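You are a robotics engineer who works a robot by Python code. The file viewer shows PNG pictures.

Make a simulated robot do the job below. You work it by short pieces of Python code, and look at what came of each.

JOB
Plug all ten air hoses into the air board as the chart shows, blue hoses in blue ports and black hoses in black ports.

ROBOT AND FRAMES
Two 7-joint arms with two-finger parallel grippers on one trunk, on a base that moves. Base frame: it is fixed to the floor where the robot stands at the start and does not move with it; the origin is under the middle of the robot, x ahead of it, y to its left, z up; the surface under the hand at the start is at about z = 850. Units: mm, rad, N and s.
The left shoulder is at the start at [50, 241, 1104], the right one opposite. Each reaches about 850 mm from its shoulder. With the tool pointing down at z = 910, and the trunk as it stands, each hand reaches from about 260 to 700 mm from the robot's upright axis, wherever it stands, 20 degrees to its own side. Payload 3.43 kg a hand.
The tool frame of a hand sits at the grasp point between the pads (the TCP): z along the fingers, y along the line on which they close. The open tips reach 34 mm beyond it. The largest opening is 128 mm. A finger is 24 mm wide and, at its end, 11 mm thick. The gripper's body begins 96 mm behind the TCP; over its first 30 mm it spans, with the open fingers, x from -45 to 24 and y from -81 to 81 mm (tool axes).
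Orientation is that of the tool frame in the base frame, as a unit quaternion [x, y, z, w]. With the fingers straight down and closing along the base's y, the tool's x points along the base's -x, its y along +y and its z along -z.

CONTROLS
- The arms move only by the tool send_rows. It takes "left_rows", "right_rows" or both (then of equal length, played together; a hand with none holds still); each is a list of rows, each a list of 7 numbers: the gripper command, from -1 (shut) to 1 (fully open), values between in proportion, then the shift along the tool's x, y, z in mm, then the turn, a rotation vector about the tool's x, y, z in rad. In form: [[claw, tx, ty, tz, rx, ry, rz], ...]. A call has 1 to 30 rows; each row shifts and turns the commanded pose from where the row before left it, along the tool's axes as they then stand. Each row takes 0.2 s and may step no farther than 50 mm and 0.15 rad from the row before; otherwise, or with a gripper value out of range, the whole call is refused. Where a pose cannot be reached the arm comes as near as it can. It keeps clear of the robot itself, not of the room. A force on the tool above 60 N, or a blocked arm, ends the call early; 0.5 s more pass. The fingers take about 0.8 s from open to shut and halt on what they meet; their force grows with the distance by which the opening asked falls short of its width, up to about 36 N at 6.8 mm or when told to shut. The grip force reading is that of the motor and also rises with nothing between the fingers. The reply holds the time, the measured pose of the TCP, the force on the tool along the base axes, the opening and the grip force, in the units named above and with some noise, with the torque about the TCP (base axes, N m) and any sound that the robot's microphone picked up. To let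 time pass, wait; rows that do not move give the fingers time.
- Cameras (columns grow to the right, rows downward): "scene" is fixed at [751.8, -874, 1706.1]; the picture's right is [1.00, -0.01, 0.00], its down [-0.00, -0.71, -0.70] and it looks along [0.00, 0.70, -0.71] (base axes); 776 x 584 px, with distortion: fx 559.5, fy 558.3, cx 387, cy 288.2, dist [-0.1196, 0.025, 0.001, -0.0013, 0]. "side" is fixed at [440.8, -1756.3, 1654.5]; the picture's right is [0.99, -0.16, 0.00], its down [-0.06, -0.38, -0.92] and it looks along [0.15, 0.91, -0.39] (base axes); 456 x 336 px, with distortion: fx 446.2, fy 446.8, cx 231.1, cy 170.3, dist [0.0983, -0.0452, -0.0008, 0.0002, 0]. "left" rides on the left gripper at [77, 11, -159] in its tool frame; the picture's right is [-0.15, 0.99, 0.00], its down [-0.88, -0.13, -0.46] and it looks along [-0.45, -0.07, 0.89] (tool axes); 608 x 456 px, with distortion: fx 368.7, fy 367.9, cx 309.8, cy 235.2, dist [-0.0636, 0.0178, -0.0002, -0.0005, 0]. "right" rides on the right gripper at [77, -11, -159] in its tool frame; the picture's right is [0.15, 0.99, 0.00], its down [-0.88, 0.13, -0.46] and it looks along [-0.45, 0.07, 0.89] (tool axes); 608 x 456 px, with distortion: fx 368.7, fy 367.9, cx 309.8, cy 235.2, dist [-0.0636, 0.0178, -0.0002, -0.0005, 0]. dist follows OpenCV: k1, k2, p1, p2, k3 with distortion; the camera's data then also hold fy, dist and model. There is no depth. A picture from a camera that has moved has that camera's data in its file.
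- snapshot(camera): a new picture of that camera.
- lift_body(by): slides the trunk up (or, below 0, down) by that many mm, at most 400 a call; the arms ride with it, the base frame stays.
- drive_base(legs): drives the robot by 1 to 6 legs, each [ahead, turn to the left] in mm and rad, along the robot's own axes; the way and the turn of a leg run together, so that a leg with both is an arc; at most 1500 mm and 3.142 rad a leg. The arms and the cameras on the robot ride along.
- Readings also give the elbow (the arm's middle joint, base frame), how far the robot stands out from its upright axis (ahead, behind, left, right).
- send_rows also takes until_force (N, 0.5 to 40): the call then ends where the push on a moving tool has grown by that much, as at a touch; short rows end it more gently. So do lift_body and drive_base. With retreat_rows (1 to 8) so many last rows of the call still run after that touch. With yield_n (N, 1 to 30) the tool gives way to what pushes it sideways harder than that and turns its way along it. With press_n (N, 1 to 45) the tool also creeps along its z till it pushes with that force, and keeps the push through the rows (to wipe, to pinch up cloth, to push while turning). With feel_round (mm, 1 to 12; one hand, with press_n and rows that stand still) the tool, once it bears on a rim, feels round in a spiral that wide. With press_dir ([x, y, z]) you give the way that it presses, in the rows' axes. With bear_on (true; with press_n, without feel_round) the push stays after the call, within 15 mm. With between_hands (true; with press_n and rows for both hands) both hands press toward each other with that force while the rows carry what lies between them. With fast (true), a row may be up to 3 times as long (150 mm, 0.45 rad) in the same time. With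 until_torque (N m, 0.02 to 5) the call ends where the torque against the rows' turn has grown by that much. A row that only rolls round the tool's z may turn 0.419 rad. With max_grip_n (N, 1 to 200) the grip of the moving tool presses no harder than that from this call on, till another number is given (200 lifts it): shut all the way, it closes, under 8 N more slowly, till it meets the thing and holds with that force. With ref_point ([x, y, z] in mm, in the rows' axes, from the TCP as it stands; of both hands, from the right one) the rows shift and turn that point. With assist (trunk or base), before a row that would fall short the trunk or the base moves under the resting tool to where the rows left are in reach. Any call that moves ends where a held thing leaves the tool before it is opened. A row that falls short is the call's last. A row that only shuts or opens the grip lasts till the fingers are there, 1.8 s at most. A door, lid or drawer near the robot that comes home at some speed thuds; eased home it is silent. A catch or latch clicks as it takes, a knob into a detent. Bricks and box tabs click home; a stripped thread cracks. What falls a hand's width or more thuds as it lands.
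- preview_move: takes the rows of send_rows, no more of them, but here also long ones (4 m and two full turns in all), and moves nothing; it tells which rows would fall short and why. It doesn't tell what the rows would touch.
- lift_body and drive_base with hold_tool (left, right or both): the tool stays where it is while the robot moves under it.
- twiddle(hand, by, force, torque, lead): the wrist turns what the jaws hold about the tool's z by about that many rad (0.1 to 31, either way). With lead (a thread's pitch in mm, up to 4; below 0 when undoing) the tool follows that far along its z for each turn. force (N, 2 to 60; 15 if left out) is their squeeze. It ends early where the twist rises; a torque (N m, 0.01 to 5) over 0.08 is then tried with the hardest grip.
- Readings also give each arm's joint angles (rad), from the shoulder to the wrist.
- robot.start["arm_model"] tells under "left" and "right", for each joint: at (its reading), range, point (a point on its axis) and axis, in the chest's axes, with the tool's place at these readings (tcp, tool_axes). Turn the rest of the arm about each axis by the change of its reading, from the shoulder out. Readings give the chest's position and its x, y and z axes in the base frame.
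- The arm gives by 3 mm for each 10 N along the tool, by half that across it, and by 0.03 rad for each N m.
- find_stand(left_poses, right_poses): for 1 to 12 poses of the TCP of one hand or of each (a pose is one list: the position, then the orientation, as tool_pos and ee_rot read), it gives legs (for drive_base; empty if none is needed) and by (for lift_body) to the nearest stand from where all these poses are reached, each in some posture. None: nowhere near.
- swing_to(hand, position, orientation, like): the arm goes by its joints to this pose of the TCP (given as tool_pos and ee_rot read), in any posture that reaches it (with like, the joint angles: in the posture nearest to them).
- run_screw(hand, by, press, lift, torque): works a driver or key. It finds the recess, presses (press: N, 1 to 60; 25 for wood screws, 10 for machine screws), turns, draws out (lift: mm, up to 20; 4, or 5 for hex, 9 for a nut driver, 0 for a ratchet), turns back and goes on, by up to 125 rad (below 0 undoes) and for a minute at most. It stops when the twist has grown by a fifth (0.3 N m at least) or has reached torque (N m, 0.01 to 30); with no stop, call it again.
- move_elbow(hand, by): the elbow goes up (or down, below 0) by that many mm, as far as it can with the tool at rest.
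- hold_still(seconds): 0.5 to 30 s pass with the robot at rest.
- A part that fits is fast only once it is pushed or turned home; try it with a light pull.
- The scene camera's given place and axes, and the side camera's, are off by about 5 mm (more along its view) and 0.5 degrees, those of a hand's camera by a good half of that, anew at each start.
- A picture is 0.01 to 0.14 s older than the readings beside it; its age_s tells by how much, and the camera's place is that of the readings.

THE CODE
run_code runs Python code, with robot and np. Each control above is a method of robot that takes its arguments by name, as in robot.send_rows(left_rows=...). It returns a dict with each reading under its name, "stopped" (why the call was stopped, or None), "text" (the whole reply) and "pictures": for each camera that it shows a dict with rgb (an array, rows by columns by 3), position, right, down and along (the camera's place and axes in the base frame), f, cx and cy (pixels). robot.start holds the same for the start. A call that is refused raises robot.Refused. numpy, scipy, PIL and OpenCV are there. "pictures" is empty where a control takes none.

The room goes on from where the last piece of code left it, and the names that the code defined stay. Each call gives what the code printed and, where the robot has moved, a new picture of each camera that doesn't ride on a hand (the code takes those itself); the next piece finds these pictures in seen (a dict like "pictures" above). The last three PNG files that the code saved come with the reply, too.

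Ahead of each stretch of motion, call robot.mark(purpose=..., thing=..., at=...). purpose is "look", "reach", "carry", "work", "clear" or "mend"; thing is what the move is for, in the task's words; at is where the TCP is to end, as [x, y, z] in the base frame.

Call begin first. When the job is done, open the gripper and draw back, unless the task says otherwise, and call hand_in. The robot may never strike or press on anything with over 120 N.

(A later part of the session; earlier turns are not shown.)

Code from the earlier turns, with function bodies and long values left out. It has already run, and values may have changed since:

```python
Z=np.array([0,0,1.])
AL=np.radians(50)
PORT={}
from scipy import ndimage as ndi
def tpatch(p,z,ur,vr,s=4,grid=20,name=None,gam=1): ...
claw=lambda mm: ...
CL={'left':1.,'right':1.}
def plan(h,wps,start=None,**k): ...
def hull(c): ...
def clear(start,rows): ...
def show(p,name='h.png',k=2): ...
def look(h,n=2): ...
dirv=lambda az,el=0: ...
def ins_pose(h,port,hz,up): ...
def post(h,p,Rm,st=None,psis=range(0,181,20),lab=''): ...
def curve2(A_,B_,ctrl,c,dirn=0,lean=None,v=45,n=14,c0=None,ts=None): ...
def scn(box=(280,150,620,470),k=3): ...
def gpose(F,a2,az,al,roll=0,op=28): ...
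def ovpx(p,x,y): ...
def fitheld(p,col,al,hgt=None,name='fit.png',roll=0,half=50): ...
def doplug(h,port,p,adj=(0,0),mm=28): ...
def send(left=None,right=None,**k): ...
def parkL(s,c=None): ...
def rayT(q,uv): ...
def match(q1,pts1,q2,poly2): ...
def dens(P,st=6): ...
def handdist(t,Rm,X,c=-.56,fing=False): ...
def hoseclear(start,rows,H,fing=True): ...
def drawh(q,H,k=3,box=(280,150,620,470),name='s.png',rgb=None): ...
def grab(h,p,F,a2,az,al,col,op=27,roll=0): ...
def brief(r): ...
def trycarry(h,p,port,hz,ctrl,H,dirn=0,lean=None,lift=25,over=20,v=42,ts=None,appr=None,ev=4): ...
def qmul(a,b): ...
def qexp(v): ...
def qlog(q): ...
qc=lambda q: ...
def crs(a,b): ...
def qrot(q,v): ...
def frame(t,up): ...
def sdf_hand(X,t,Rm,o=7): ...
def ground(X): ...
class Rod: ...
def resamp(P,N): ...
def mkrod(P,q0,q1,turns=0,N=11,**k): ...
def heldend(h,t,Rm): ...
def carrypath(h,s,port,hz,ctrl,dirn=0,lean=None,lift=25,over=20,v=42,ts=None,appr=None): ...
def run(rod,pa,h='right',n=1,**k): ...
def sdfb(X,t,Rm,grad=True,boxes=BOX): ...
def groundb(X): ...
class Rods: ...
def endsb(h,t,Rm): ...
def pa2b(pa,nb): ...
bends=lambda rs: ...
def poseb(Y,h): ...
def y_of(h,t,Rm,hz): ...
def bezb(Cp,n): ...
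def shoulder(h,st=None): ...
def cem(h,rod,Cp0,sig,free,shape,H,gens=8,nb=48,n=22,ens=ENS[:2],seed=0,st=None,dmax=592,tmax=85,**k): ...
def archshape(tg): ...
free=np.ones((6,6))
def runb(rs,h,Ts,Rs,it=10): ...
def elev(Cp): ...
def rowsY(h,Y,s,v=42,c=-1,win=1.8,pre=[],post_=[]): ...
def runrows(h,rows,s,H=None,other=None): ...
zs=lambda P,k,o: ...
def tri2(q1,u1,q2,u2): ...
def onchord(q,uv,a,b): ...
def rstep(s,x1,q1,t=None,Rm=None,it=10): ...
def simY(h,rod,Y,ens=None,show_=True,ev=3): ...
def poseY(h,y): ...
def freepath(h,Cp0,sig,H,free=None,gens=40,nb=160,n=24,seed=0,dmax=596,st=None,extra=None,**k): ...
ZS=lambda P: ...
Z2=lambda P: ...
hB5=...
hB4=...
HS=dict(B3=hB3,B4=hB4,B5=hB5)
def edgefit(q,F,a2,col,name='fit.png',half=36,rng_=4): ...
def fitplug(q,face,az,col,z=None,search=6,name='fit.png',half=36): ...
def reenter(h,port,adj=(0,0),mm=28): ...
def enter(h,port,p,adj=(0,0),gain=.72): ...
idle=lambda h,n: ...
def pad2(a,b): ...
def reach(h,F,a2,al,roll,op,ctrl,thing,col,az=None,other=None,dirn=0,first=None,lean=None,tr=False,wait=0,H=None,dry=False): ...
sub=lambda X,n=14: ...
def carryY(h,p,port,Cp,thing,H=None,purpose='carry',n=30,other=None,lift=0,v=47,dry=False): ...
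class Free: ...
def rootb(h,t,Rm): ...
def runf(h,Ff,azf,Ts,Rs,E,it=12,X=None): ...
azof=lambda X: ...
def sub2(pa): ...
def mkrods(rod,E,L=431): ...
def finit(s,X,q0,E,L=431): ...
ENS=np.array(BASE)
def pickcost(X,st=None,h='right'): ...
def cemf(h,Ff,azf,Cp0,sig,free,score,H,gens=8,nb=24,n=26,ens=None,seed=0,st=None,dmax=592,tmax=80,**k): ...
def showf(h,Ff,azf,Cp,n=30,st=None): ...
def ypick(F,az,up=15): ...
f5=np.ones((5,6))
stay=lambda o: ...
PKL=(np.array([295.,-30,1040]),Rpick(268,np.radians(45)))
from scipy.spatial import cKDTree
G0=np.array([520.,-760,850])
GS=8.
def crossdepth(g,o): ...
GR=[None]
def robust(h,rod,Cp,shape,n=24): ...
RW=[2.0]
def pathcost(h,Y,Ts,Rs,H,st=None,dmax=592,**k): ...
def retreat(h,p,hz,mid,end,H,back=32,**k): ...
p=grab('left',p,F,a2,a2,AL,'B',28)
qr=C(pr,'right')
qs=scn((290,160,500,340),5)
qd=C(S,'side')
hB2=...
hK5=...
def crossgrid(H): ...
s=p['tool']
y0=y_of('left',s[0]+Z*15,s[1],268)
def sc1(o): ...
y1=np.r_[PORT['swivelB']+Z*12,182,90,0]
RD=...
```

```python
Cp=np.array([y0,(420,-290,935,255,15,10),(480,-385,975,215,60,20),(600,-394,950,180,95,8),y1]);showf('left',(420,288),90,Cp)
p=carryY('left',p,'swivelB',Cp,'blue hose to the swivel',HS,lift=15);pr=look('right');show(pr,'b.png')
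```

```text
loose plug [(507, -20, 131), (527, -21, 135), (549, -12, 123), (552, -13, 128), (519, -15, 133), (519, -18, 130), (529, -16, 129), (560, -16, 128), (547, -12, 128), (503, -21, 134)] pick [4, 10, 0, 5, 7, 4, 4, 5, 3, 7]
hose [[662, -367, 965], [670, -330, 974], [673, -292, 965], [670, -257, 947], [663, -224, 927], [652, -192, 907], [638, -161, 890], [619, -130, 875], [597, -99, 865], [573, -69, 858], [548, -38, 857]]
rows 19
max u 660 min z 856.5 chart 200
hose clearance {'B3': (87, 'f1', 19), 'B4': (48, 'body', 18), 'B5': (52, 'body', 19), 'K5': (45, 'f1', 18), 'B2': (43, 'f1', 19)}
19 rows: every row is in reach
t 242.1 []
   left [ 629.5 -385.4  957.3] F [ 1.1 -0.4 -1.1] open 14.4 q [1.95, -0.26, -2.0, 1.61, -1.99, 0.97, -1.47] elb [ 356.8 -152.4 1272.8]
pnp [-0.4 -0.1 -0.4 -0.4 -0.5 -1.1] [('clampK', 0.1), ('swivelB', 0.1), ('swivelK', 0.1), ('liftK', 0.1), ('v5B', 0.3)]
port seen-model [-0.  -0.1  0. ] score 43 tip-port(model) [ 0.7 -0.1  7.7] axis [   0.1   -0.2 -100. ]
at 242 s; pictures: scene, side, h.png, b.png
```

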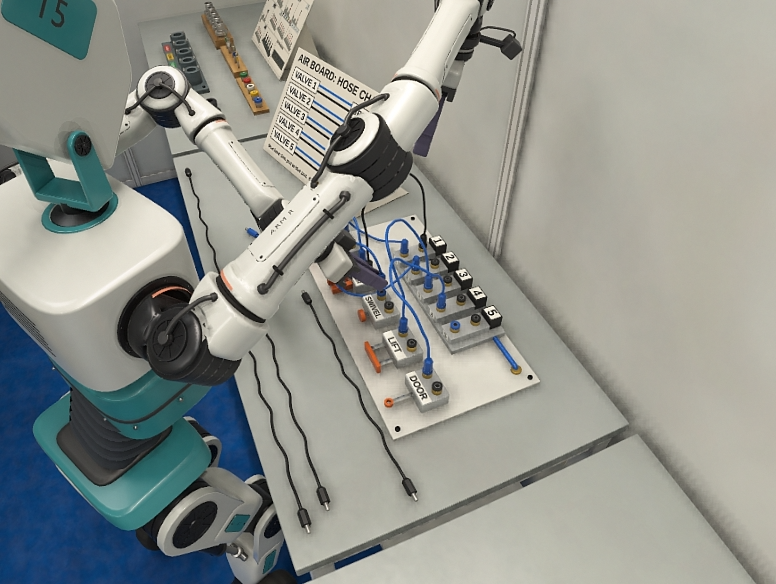

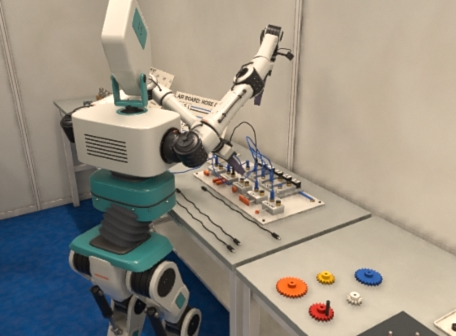

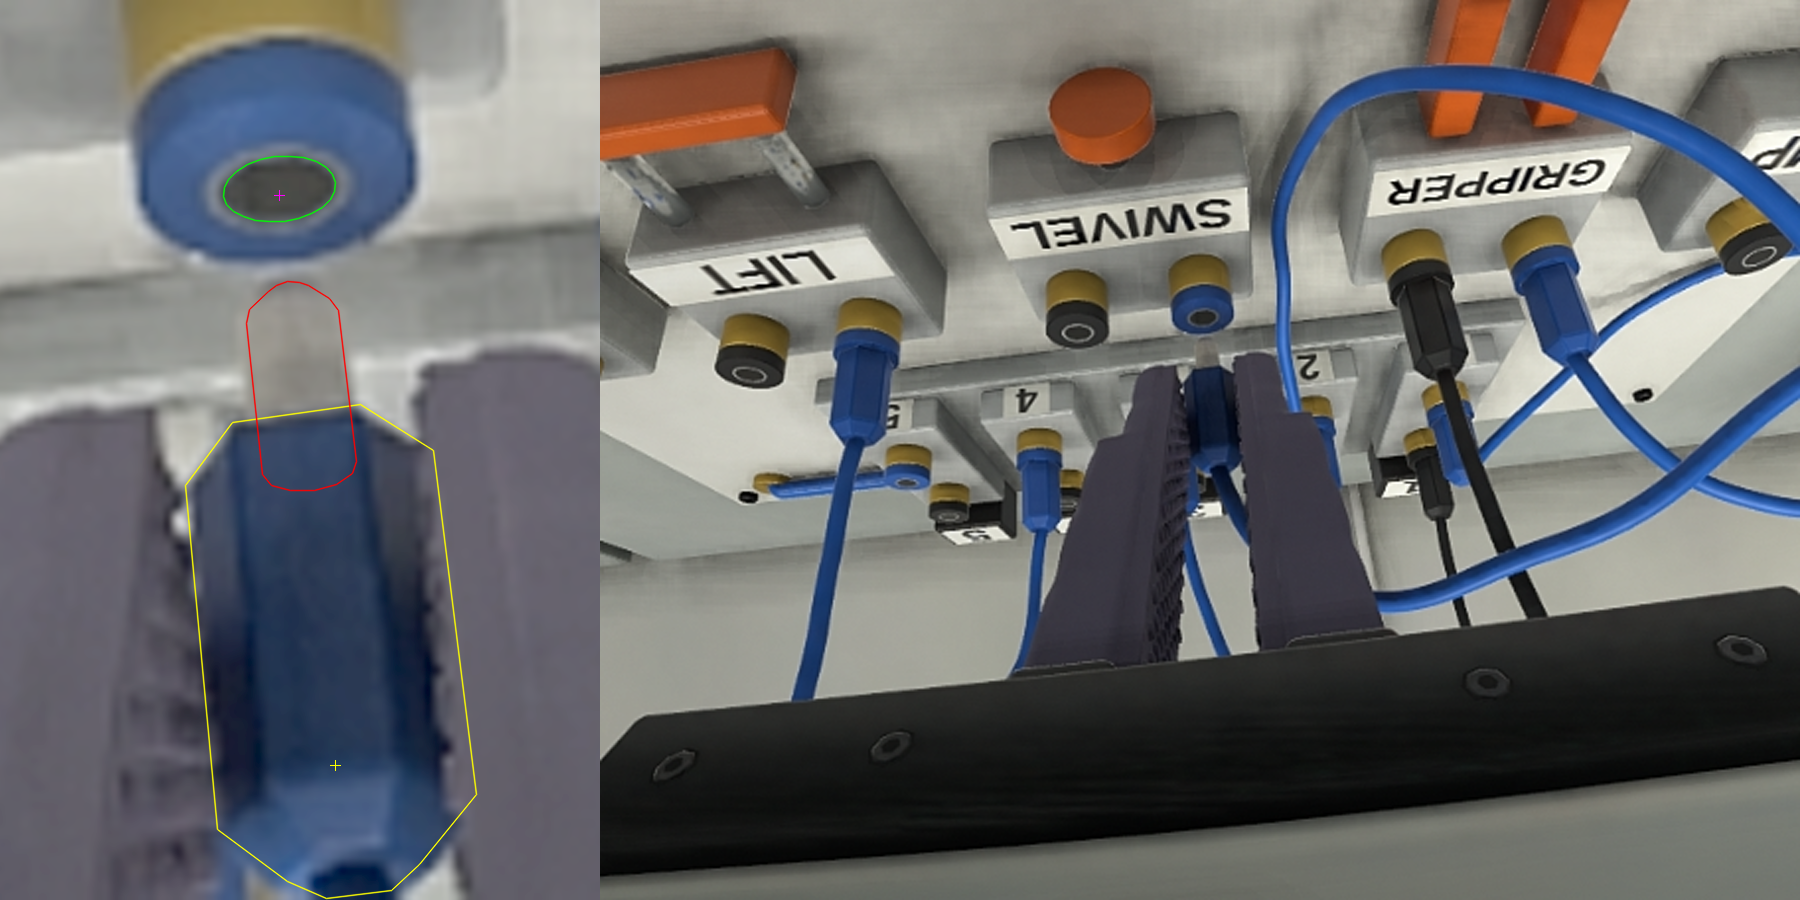

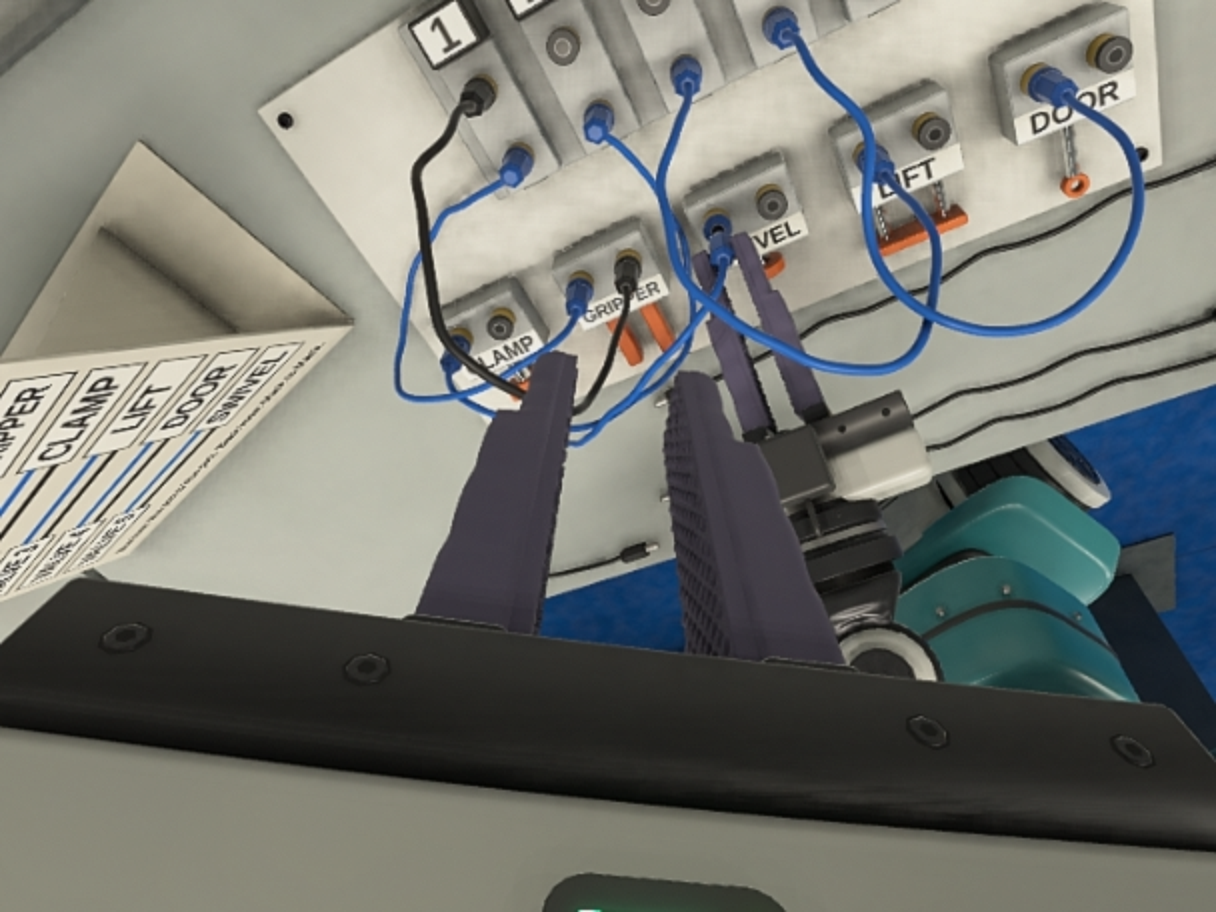

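```python
ok=doplug('left','swivelB',p,adj=(.5,0),mm=27);p=look('left');print(ok);pr=look('right');qs=scn((200,170,400,330),5)
if ok:tpatch(qs,856.8,(400,560),(-120,60),5,10,'a.png')
```

```text
t 243.9 []
   left [ 629.2 -385.1  942.2] F [ 1.8 -0.1  2.8] open 14.4 q [1.9, -0.27, -2.0, 1.61, -2.06, 0.99, -1.45] elb [ 365.4 -150.8 1260.4]
tip-port [ 0.7  0.2 -7.6]
t 245.9 ['heard: snap']
   left [ 628.2 -385.2  935.2] F [-5.   2.7 16.9] open 14.4 q [1.82, -0.25, -1.97, 1.6, -2.13, 1.04, -1.46] elb [ 366.2 -142.4 1241.1]
tip-port [  1.5   0.4 -14.1] heard snap
pnp [-0.5  0.   0.1 -0.6 -0.6 -0.5] [('swivelK', 0.2), ('liftK', 0.0), ('v5B', 0.4)]
face-port [ 0.6  0.1 -0.8]
t 246.4 []
   left [ 630.2 -384.2  936. ] F [ 2.3 -0.1 -6.7] open 14.4 q [1.83, -0.24, -1.96, 1.6, -2.1, 1.04, -1.49] elb [ 368.9 -142.7 1242.9]
pull -6.7 tip-port [  2.1   0.1 -13.3]
t 247.6 []
   left [ 628.4 -383.5  936.7] F [0.5 0.7 0.4] open 27.3 q [1.82, -0.24, -1.96, 1.6, -2.1, 1.04, -1.49] elb [ 367.2 -138.6 1243.4]
True
at 248 s; pictures: scene, side, s.png, a.png
```

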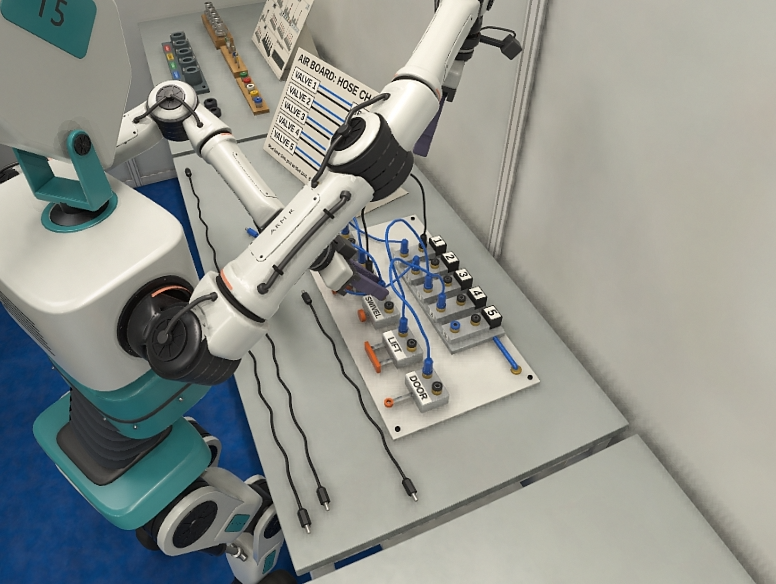

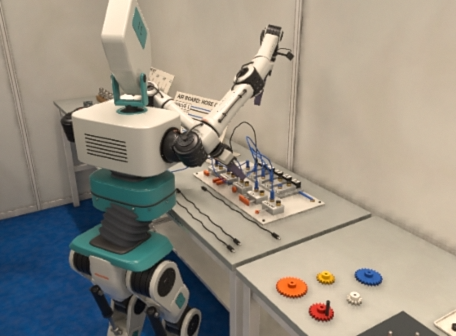

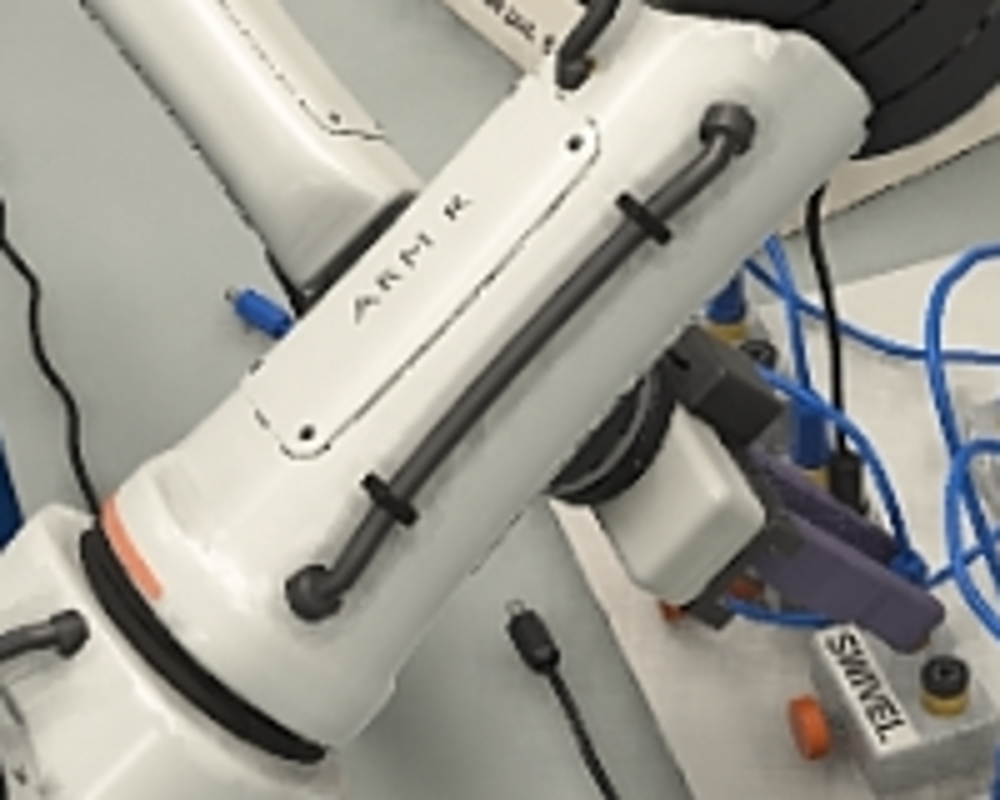

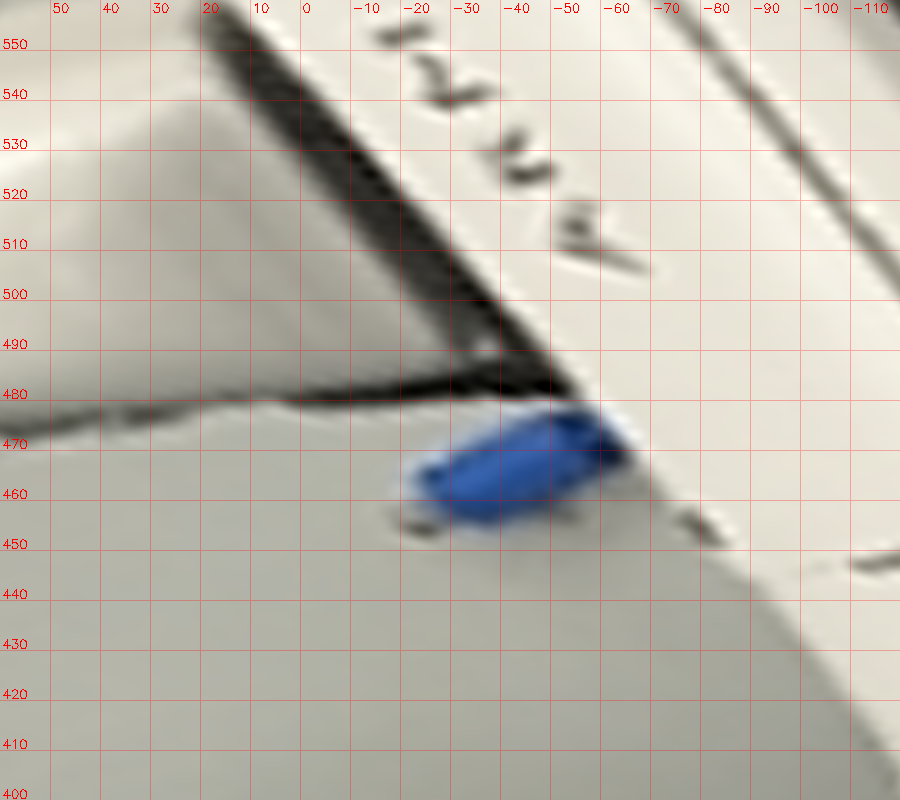

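```python
F,a2=fitplug(qs,(462,-33),115,'B',search=6,half=16,name=None);a2=float(np.clip(a2,110,120))
hB1=dens([(652,-384,930),(648,-372,965),(625,-330,990),(595,-275,985),(565,-225,960),(530,-165,915),(500,-110,875),(474,-60,858)])
A43=np.radians(43)
for al in (A43,AL):
    gp,gR=gpose(F,a2,a2,al);print(handdist(gp,gR,hB1),handdist(gp,gR,hB2))
post('right',*gpose(F,a2,a2,A43),psis=range(80,121,20))
sL=p['tool'];A_=(sL[0]-sL[1][:,2]*50,sL[1]);wL=[(A_[0],A_[1],CL['left'],32)]+curve2(A_,PKL,[A_[0]+[-170,10,20]],claw(28),dirn=-1);rowsL=plan('left',wL,start=sL,win=1.8,wmax=.148);clear(sL,rowsL);hoseclear(sL,rowsL,dict(HS,B1=hB1));print(len(rowsL))
ctrl=[(640,-300,1200),(500,-110,1070)]
p,F,a2=reach('right',F,a2,A43,0,28,ctrl,'free end of the blue swivel hose','B',dirn=-1,other=rowsL,wait=4,H=dict(HS,B1=hB1[:-10]));show(p)
```

```text
plug face [462.1 -31.5 856.8] az 112.0 score 29
(np.float64(14.282448402524011), 'low') (np.float64(34.44435665545362), 'neck')
(np.float64(-0.4335588098129364), 'low') (np.float64(11.627042401948769), 'neck')
 right d 487
   psi 80 m 0.57 [1.26, 0.16, -1.55, 1.43, -1.69, 0.76, -0.25] elb [ 577.6 -505.8 1083.4]
   psi 100 m 0.54 [1.49, 0.13, -1.85, 1.43, -1.43, 0.53, -0.26] elb [ 585.3 -491.8 1145.5]
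   psi 120 m 0.43 [1.69, 0.04, -2.14, 1.43, -0.98, 0.31, -0.46] elb [ 573.4 -468.1 1203.9]
max u 656 min z 908.9 chart 195
hose clearance {'B3': (73, 'f1', 1), 'B4': (58, 'body', 1), 'B5': (60, 'body', 1), 'K5': (34, 'f1', 1), 'B2': (23, 'f1', 1), 'B1': (10, 'f2', 1)}
19
max u 867 min z 877.1 chart 156
d 487
hose clearance {'B3': (81, 'body', 22), 'B4': (176, 'f1', 3), 'B5': (105, 'f1', 5), 'K5': (75, 'f1', 8), 'B2': (47, 'neck', 22), 'B1': (33, 'low', 22)}
26 every row is in reach
t 253.2 []
   left [ 295.7  -30.2 1046.7] F [-1.6  0.6 -0.1] open 27.3 q [1.71, 1.34, -1.61, 1.8, -0.73, 1.68, -1.56] elb [   2.4  100.9 1185.9]
   right [470.9 -65.1 905.2] F [0.6 0.4 0.7] open 27.6 q [1.49, 0.17, -1.78, 1.48, -1.48, 0.61, -0.21] elb [ 588.4 -500.5 1145. ]
plug face [460.4 -33.2 856.8] az 117.3 score 498
at 253 s; pictures: scene, side, fit.png, h.png
```

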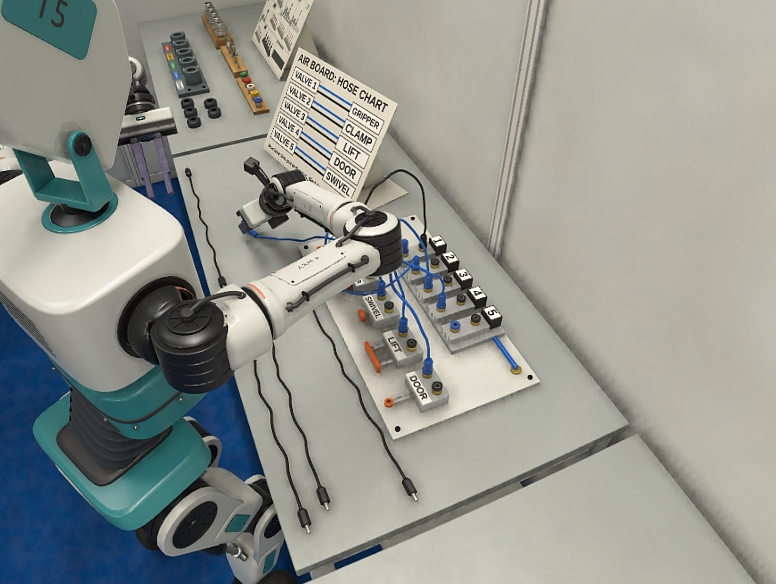

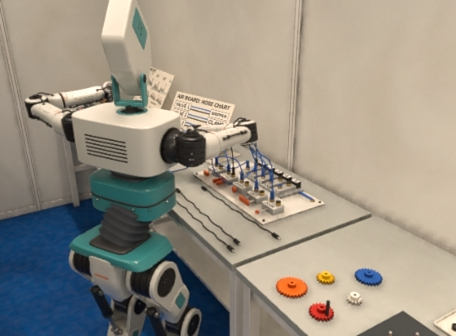

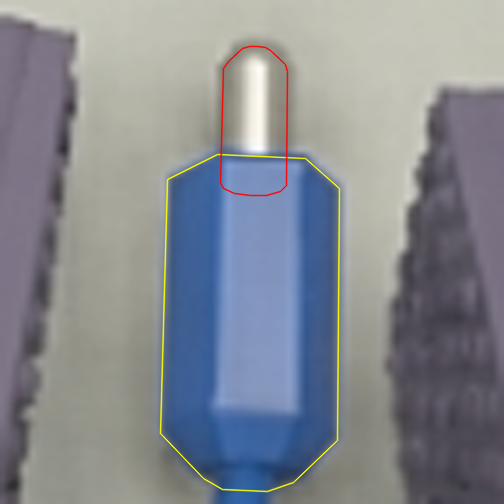

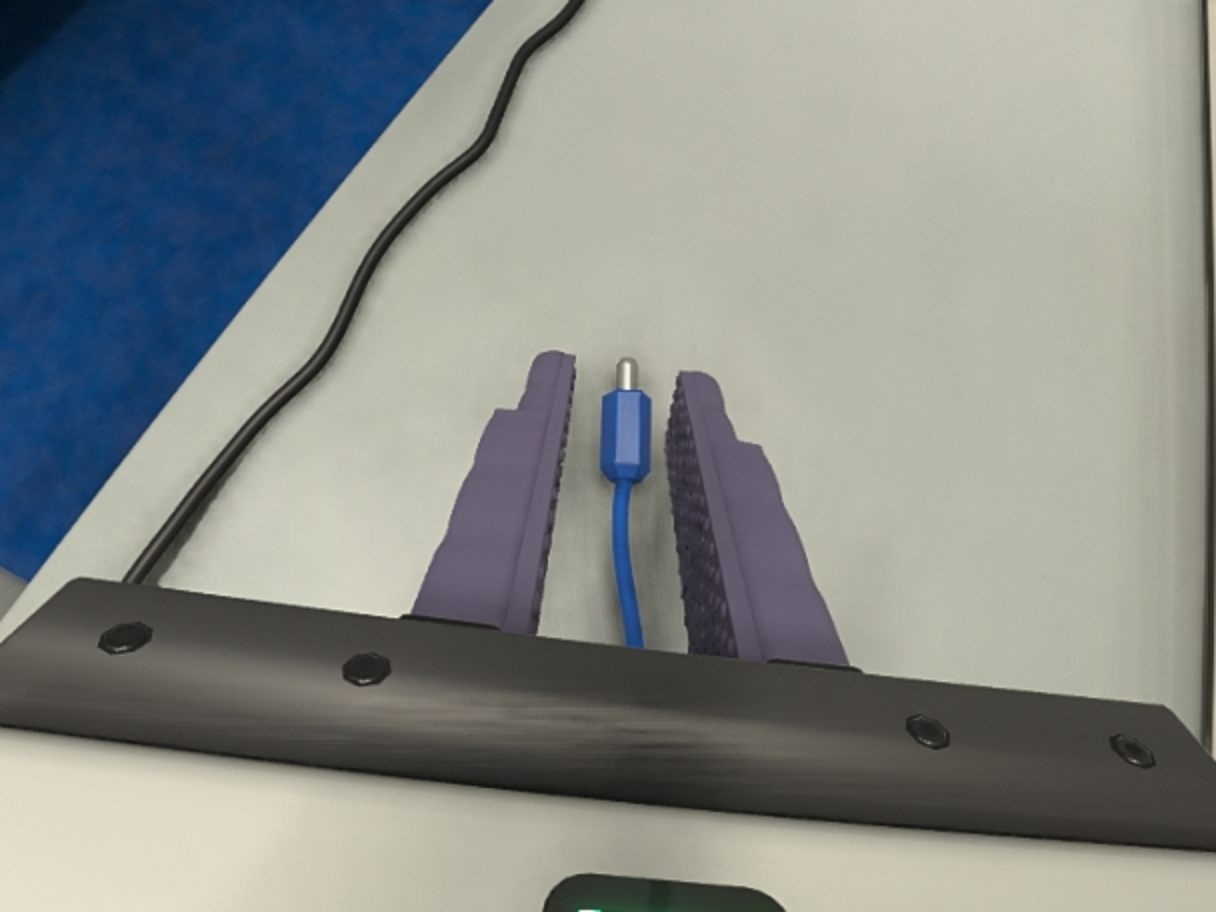

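```python
p=grab('right',p,F,a2,115,A43,'B',28)
for hz in (262,275,290,305):
    hp,hR=ins_pose('right','v5B',hz,-13);print(hz,{n:round(handdist(hp,hR,X,-.6,True)[0]) for n,X in HS.items()},'umax %.0f'%(hp+hull(-.6)@hR.T)[:,0].max(),'zmin %.0f'%(hp+hull(-.6)[8:]@hR.T)[:,2].min());post('right',hp,hR,psis=range(60,121,20))
```

```text
max u 593 min z 849.3 chart 140
4 rows: every row is in reach
t 254.9 []
   right [477.  -61.8 883. ] F [ 0.7 -0.2 -0.5] open 14.7 q [1.42, 0.16, -1.75, 1.4, -1.42, 0.62, -0.38] elb [ 584.9 -499.9 1125.1]
corner [469.7 -48.6 850.8] flat False hgt seen 6.0
held: hgt 6.4 slide 1.5 edge 7.2
262 {'B3': 220, 'B4': 29, 'B5': 70, 'K5': 198, 'B2': 157} umax 796 zmin 961
 right d 433
   psi 60 m 0.70 [0.03, 1.06, 0.19, 1.7, -1.43, 1.31, 2.24] elb [ 457.7 -848.7 1028. ]
   psi 80 m 0.82 [-0.04, 1.32, 0.02, 1.7, -1.17, 1.05, 2.16] elb [ 464.4 -876.5 1097.2]
   psi 100 m 0.59 [1.72, 1.55, -1.97, 1.7, -0.83, 0.83, 1.98] elb [ 477.7 -879.5 1170.8]
   psi 120 m 0.70 [-0.45, 1.84, -0.04, 1.7, -0.37, 0.67, 1.66] elb [ 495.8 -857.4 1240. ]
275 {'B3': 221, 'B4': 49, 'B5': 71, 'K5': 203, 'B2': 163} umax 822 zmin 961
 right d 477
   psi 60 m 0.54 [0.3, 1.08, -0.04, 1.48, -1.32, 1.47, 1.98] elb [ 491.  -830.2 1039.9]
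   psi 80 m 0.76 [0.45, 1.3, -0.45, 1.48, -1.04, 1.25, 1.89] elb [ 496.5 -854.6 1101.5]
   psi 100 m 0.82 [1.51, 1.43, -1.75, 1.48, -0.72, 1.06, 1.72] elb [ 507.2 -856.8 1166.9]
   psi 120 m 0.32 [-0.83, 1.88, 0.34, 1.48, -0.33, 0.94, 1.48] elb [ 521.9 -836.7 1228.5]
290 {'B3': 215, 'B4': 46, 'B5': 74, 'K5': 210, 'B2': 157} umax 868 zmin 961
 right d 524
   psi 60 m 0.34 [0.65, 1.04, -0.36, 1.21, -1.27, 1.67, 1.7] elb [ 531.2 -797.8 1056.7]
   psi 80 m 0.52 [0.91, 1.2, -0.89, 1.21, -0.98, 1.49, 1.62] elb [ 535.8 -817.5 1107.4]
   psi 100 m 0.67 [1.48, 1.26, -1.71, 1.21, -0.67, 1.34, 1.48] elb [ 543.8 -818.8 1161.4]
   psi 120 m 0.11 [1.96, 1.16, -2.45, 1.21, -0.34, 1.24, 1.3] elb [ 554.5 -801.7 1212.1]
305 {'B3': 209, 'B4': 39, 'B5': 78, 'K5': 208, 'B2': 151} umax 914 zmin 961
 right d 566
   psi 60 m 0.14 [0.97, 0.93, -0.64, 0.9, -1.29, 1.87, 1.42] elb [ 569.  -751.3 1077.5]
   psi 80 m 0.28 [1.18, 1.03, -1.13, 0.9, -0.99, 1.73, 1.35] elb [ 572.8 -765.5 1114.7]
   psi 100 m 0.39 [1.47, 1.05, -1.7, 0.9, -0.69, 1.62, 1.25] elb [ 578.3 -766.1 1154.3]
   psi 120 m 0.33 [1.73, 0.99, -2.24, 0.9, -0.38, 1.54, 1.12] elb [ 584.9 -753.  1191.5]
at 255 s; pictures: scene, side, fit.png
```

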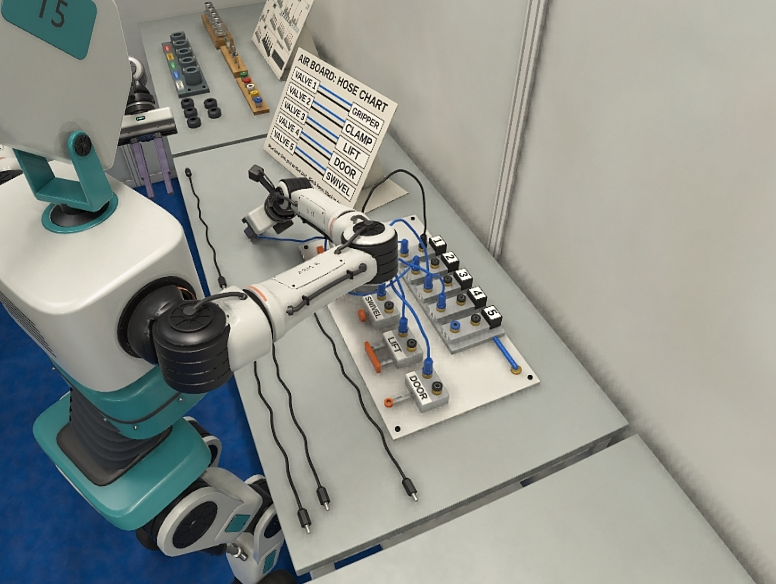

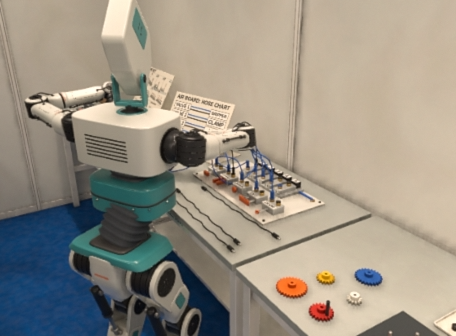

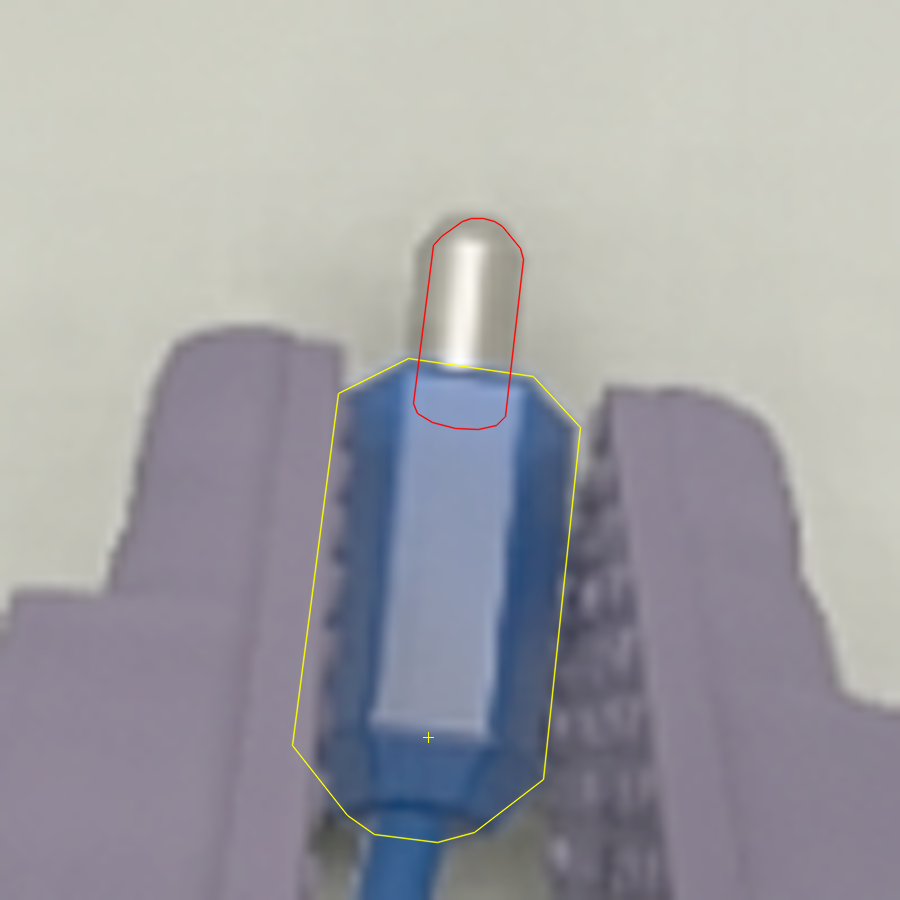

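```python
s=p['tool'];x1,q1=heldend('right',*s);rodB1=mkrod(np.r_[sub(hB1,8)[:-1],[x1]],frame(Z,dirv(182)),q1)
y0=y_of('right',s[0]+Z*15,s[1],115);y1=np.r_[PORT['v5B']+Z*12,-70,90,0];GR[0]=crossgrid(dict(K5=hK5,B5=hB5,B4=hB4))
tg=[(652,-384,930),(638,-378,1005),(642,-400,1080),(678,-452,1118),(718,-505,1088),(742,-522,1020),(747,-519,955)];shp=archshape(tg);RW[0]=1.4
RE=cem('right',rodB1,np.array([y0,(430,-40,1120,70,-10,-10),(560,-220,1480,0,-20,50),(740,-520,1380,-70,80,50),(800,-620,1080,-85,70,0),y1]),[45,50,50,22,22,22],free,shp,HS,gens=60,seed=1,tmax=88,dmax=596,ens=ENS[:4],n=22);o=robust('right',rodB1,RE[0],shp)
```

```text
len 438 twist 117
gens 48 cost 46 {'rows': 29.0, 'shape': 9.9, 'cross': 7.5} [7, 4, 5, 21, 32, 35, 30, 20, 13, 12, 11, 6] 89s
[[456, -20, 872, 115, 0, 0], [445, 139, 1141, 47, -19, -28], [737, -265, 1516, 25, 16, 52], [879, -509, 1372, -61, 93, 28], [827, -607, 1049, -82, 86, 29], [747, -519, 914, -70, 90, 0]]
end [[652, -384, 930], [647, -382, 969], [639, -380, 1007], [635, -381, 1046], [640, -392, 1083], [659, -415, 1108], [684, -445, 1111], [708, -471, 1094], [725, -492, 1065], [737, -507, 1031], [745, -516, 994], [747, -520, 955]]
shape [24, 19, 15, 14, 19, 13, 12, 10, 13, 16, 8, 14, 10, 15, 16, 12, 12, 10, 7, 15] cross [0, 6, 13, 12, 6, 12, 12, 19, 12, 6, 19, 12, 19, 6, 6, 12, 12, 20, 20, 12] bmax 80 mid [[649, -381, 969], [642, -377, 1007], [638, -377, 1046], [645, -388, 1083], [664, -411, 1108], [689, -441, 1111], [712, -467, 1094], [729, -488, 1065], [739, -505, 1031], [744, -516, 994]]
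[[456, -20, 872, 115, 0, 0], [488, 5, 1046, 78, -4, -4], [569, -74, 1195, 46, 6, 6], [662, -199, 1284, 15, 25, 18], [741, -332, 1301, -16, 48, 25], [792, -444, 1248, -42, 68, 27], [808, -519, 1145, -62, 81, 23], [790, -546, 1021, -72, 88, 15], [747, -519, 914, -70, 90, 0]]
at 255 s; pictures: none, as the robot has not moved
```

```python
p=carryY('right',p,'v5B',RE[0],'blue swivel hose to valve 5',HS,lift=15,v=48);qs=scn((290,160,520,370),5)
```

```text
rows 32
max u 889 min z 858.3 chart 144
hose clearance {'B3': (75, 'body', 1), 'B4': (46, 'f2', 32), 'B5': (82, 'f1', 32), 'K5': (86, 'wrist', 1), 'B2': (37, 'neck', 1)}
30 rows: every row is in reach
t 262.5 []
   right [ 757.8 -543.5  956.5] F [ 1.  -1.3 -1. ] open 14.7 q [1.4, 1.26, -1.54, 1.22, -0.74, 1.4, 1.54] elb [ 545.3 -821.2 1158.1]
pnp [-1.1 -0.4  0.4  0.9 -0.5  1. ] [('liftK', 0.1), ('v2K', 0.2), ('v4K', 0.1), ('v5B', 0.0), ('v5K', 0.0)]
port seen-model [-0.  0.  0.] score 57 tip-port(model) [0.9 0.7 8.4] axis [   0.5   -0.  -100. ]
at 263 s; pictures: scene, side, h.png, s.png
```

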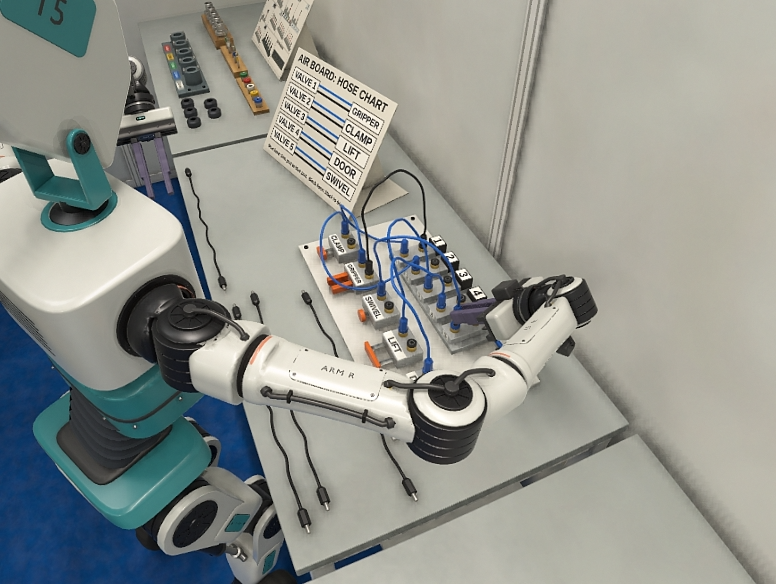

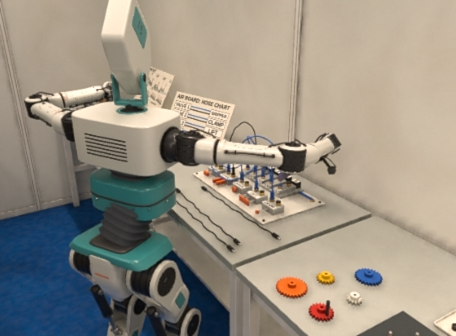

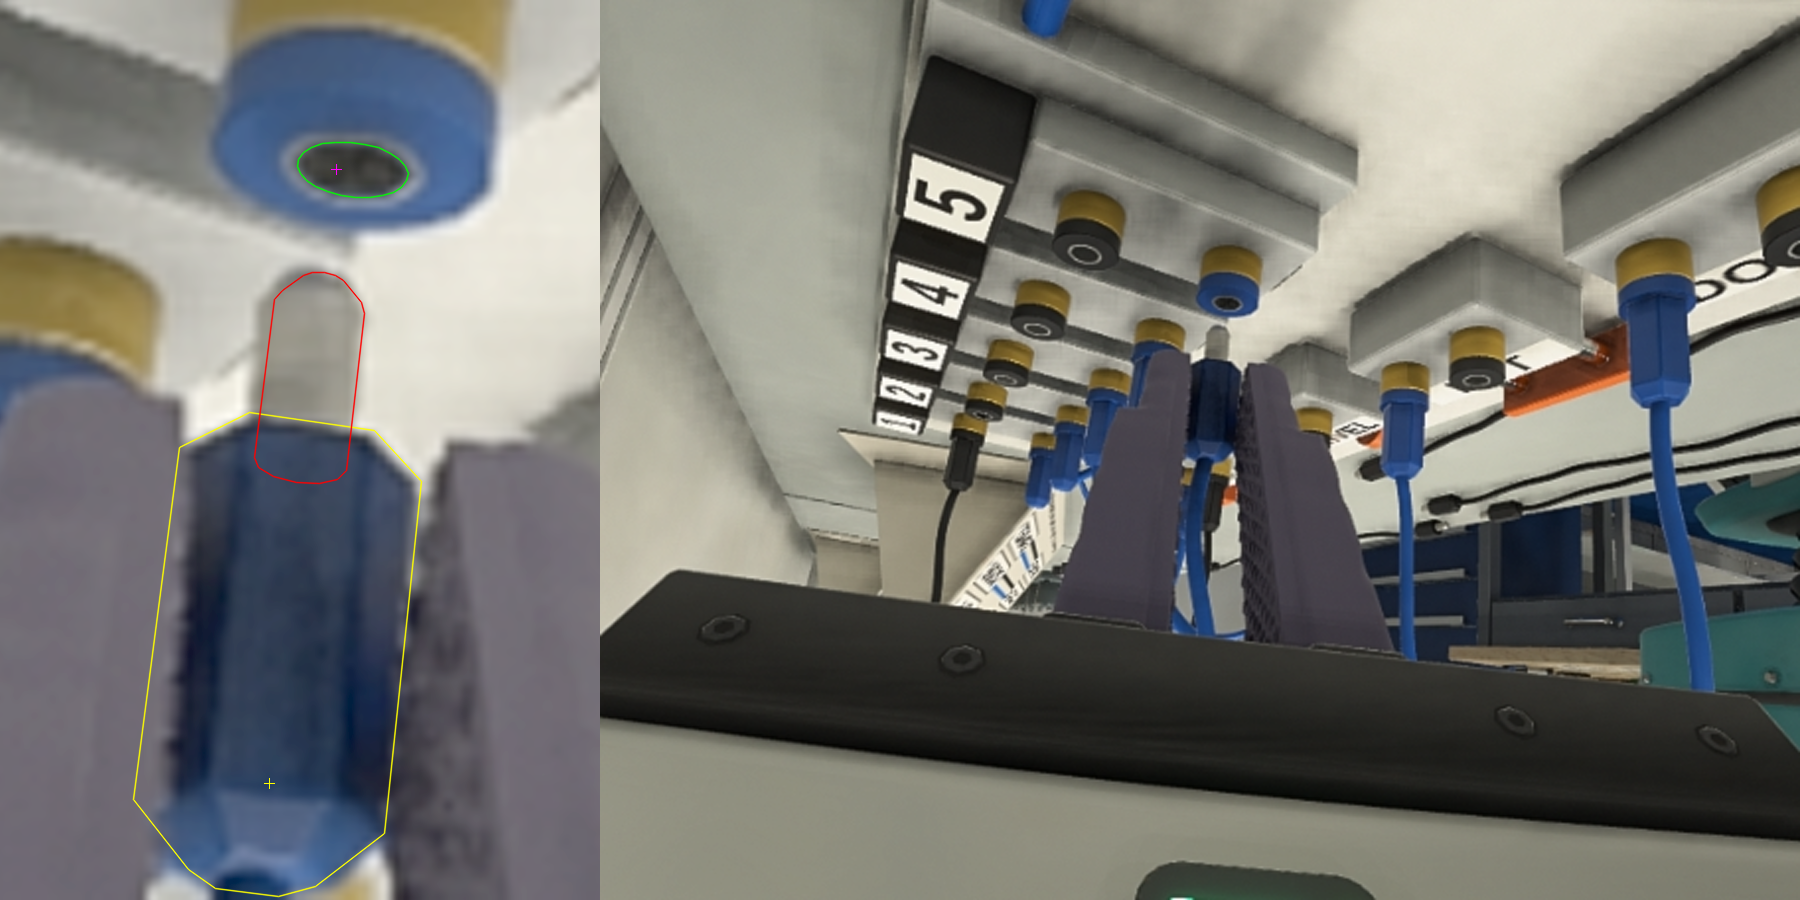

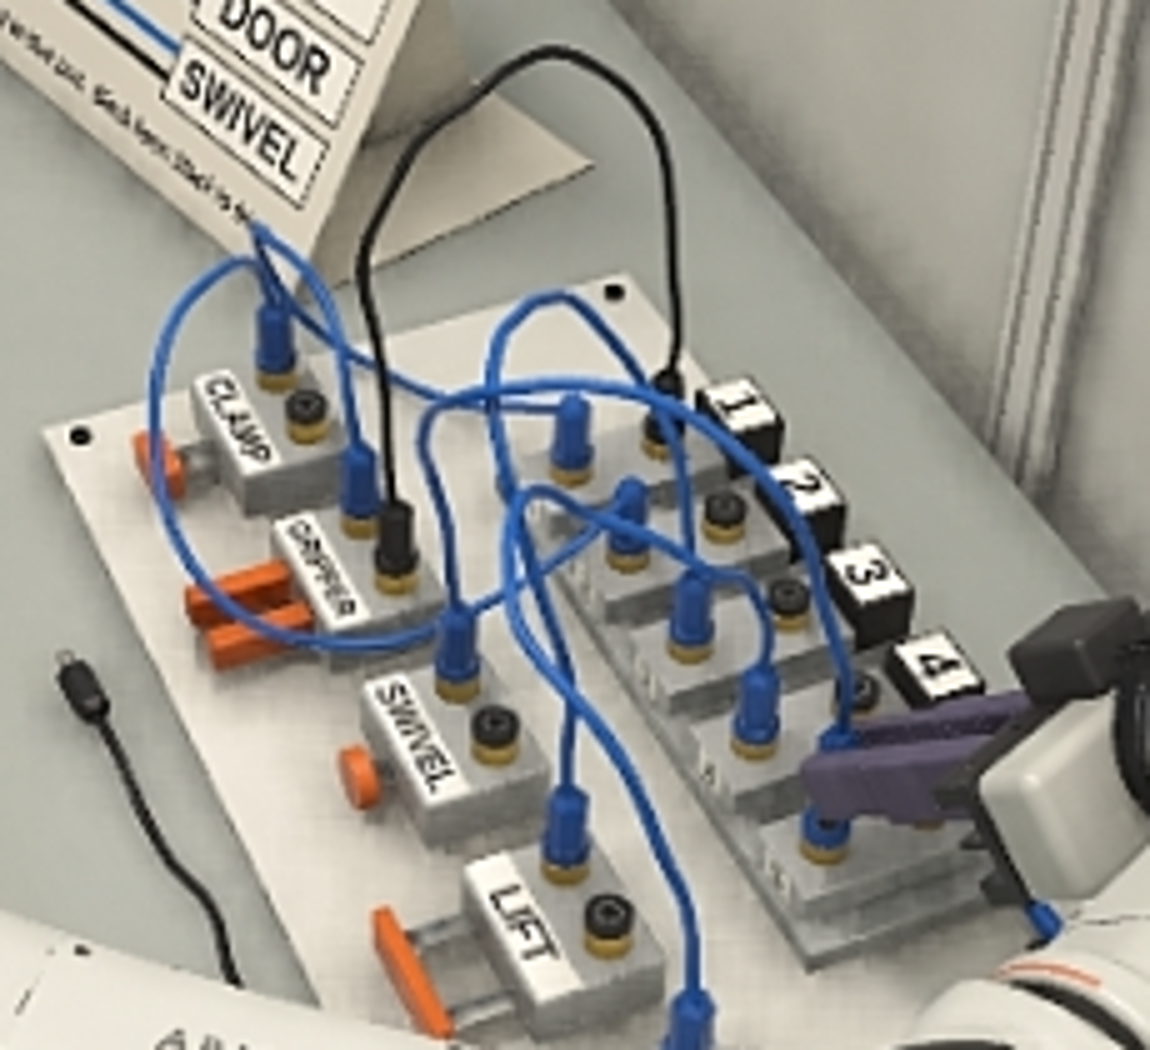

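```python
ok=doplug('right','v5B',p,adj=(0,-.7),mm=27);p=look('right');show(p);print(ok);qs=scn((290,160,520,370),5)
```

```text
t 264.3 []
   right [ 758.5 -545.   941.7] F [-3.5 -1.1  3.4] open 14.7 q [1.37, 1.25, -1.55, 1.2, -0.73, 1.38, 1.51] elb [ 543.7 -816.7 1153. ]
tip-port [ 0.9  0.1 -6. ]
t 266.0 ['heard: snap']
   right [ 758.1 -545.3  934.6] F [-5.  -2.8 18.7] open 14.7 q [1.34, 1.24, -1.54, 1.17, -0.71, 1.38, 1.47] elb [ 546.1 -813.4 1149.5]
tip-port [  1.3   0.3 -13. ] heard snap
pnp [-1.   0.2 -0.4  0.3 -1.  -0.3] [('liftK', 0.3), ('v2K', 0.1), ('v4K', 0.1), ('v5K', 0.2)]
face-port [ 0.   0.1 -0.6]
t 266.7 []
   right [ 757.5 -543.8  935. ] F [-0.7  2.7 -6.3] open 14.7 q [1.36, 1.25, -1.54, 1.21, -0.74, 1.36, 1.5] elb [ 542.4 -817.9 1152.5]
pull -6.3 tip-port [  1.6  -0.2 -13. ]
t 267.9 []
   right [ 757.3 -544.3  935. ] F [-0.4  0.4  0.2] open 27.3 q [1.35, 1.25, -1.54, 1.2, -0.74, 1.36, 1.5] elb [ 542.  -820.6 1153.4]
True
at 268 s; pictures: scene, side, h.png, s.png
```

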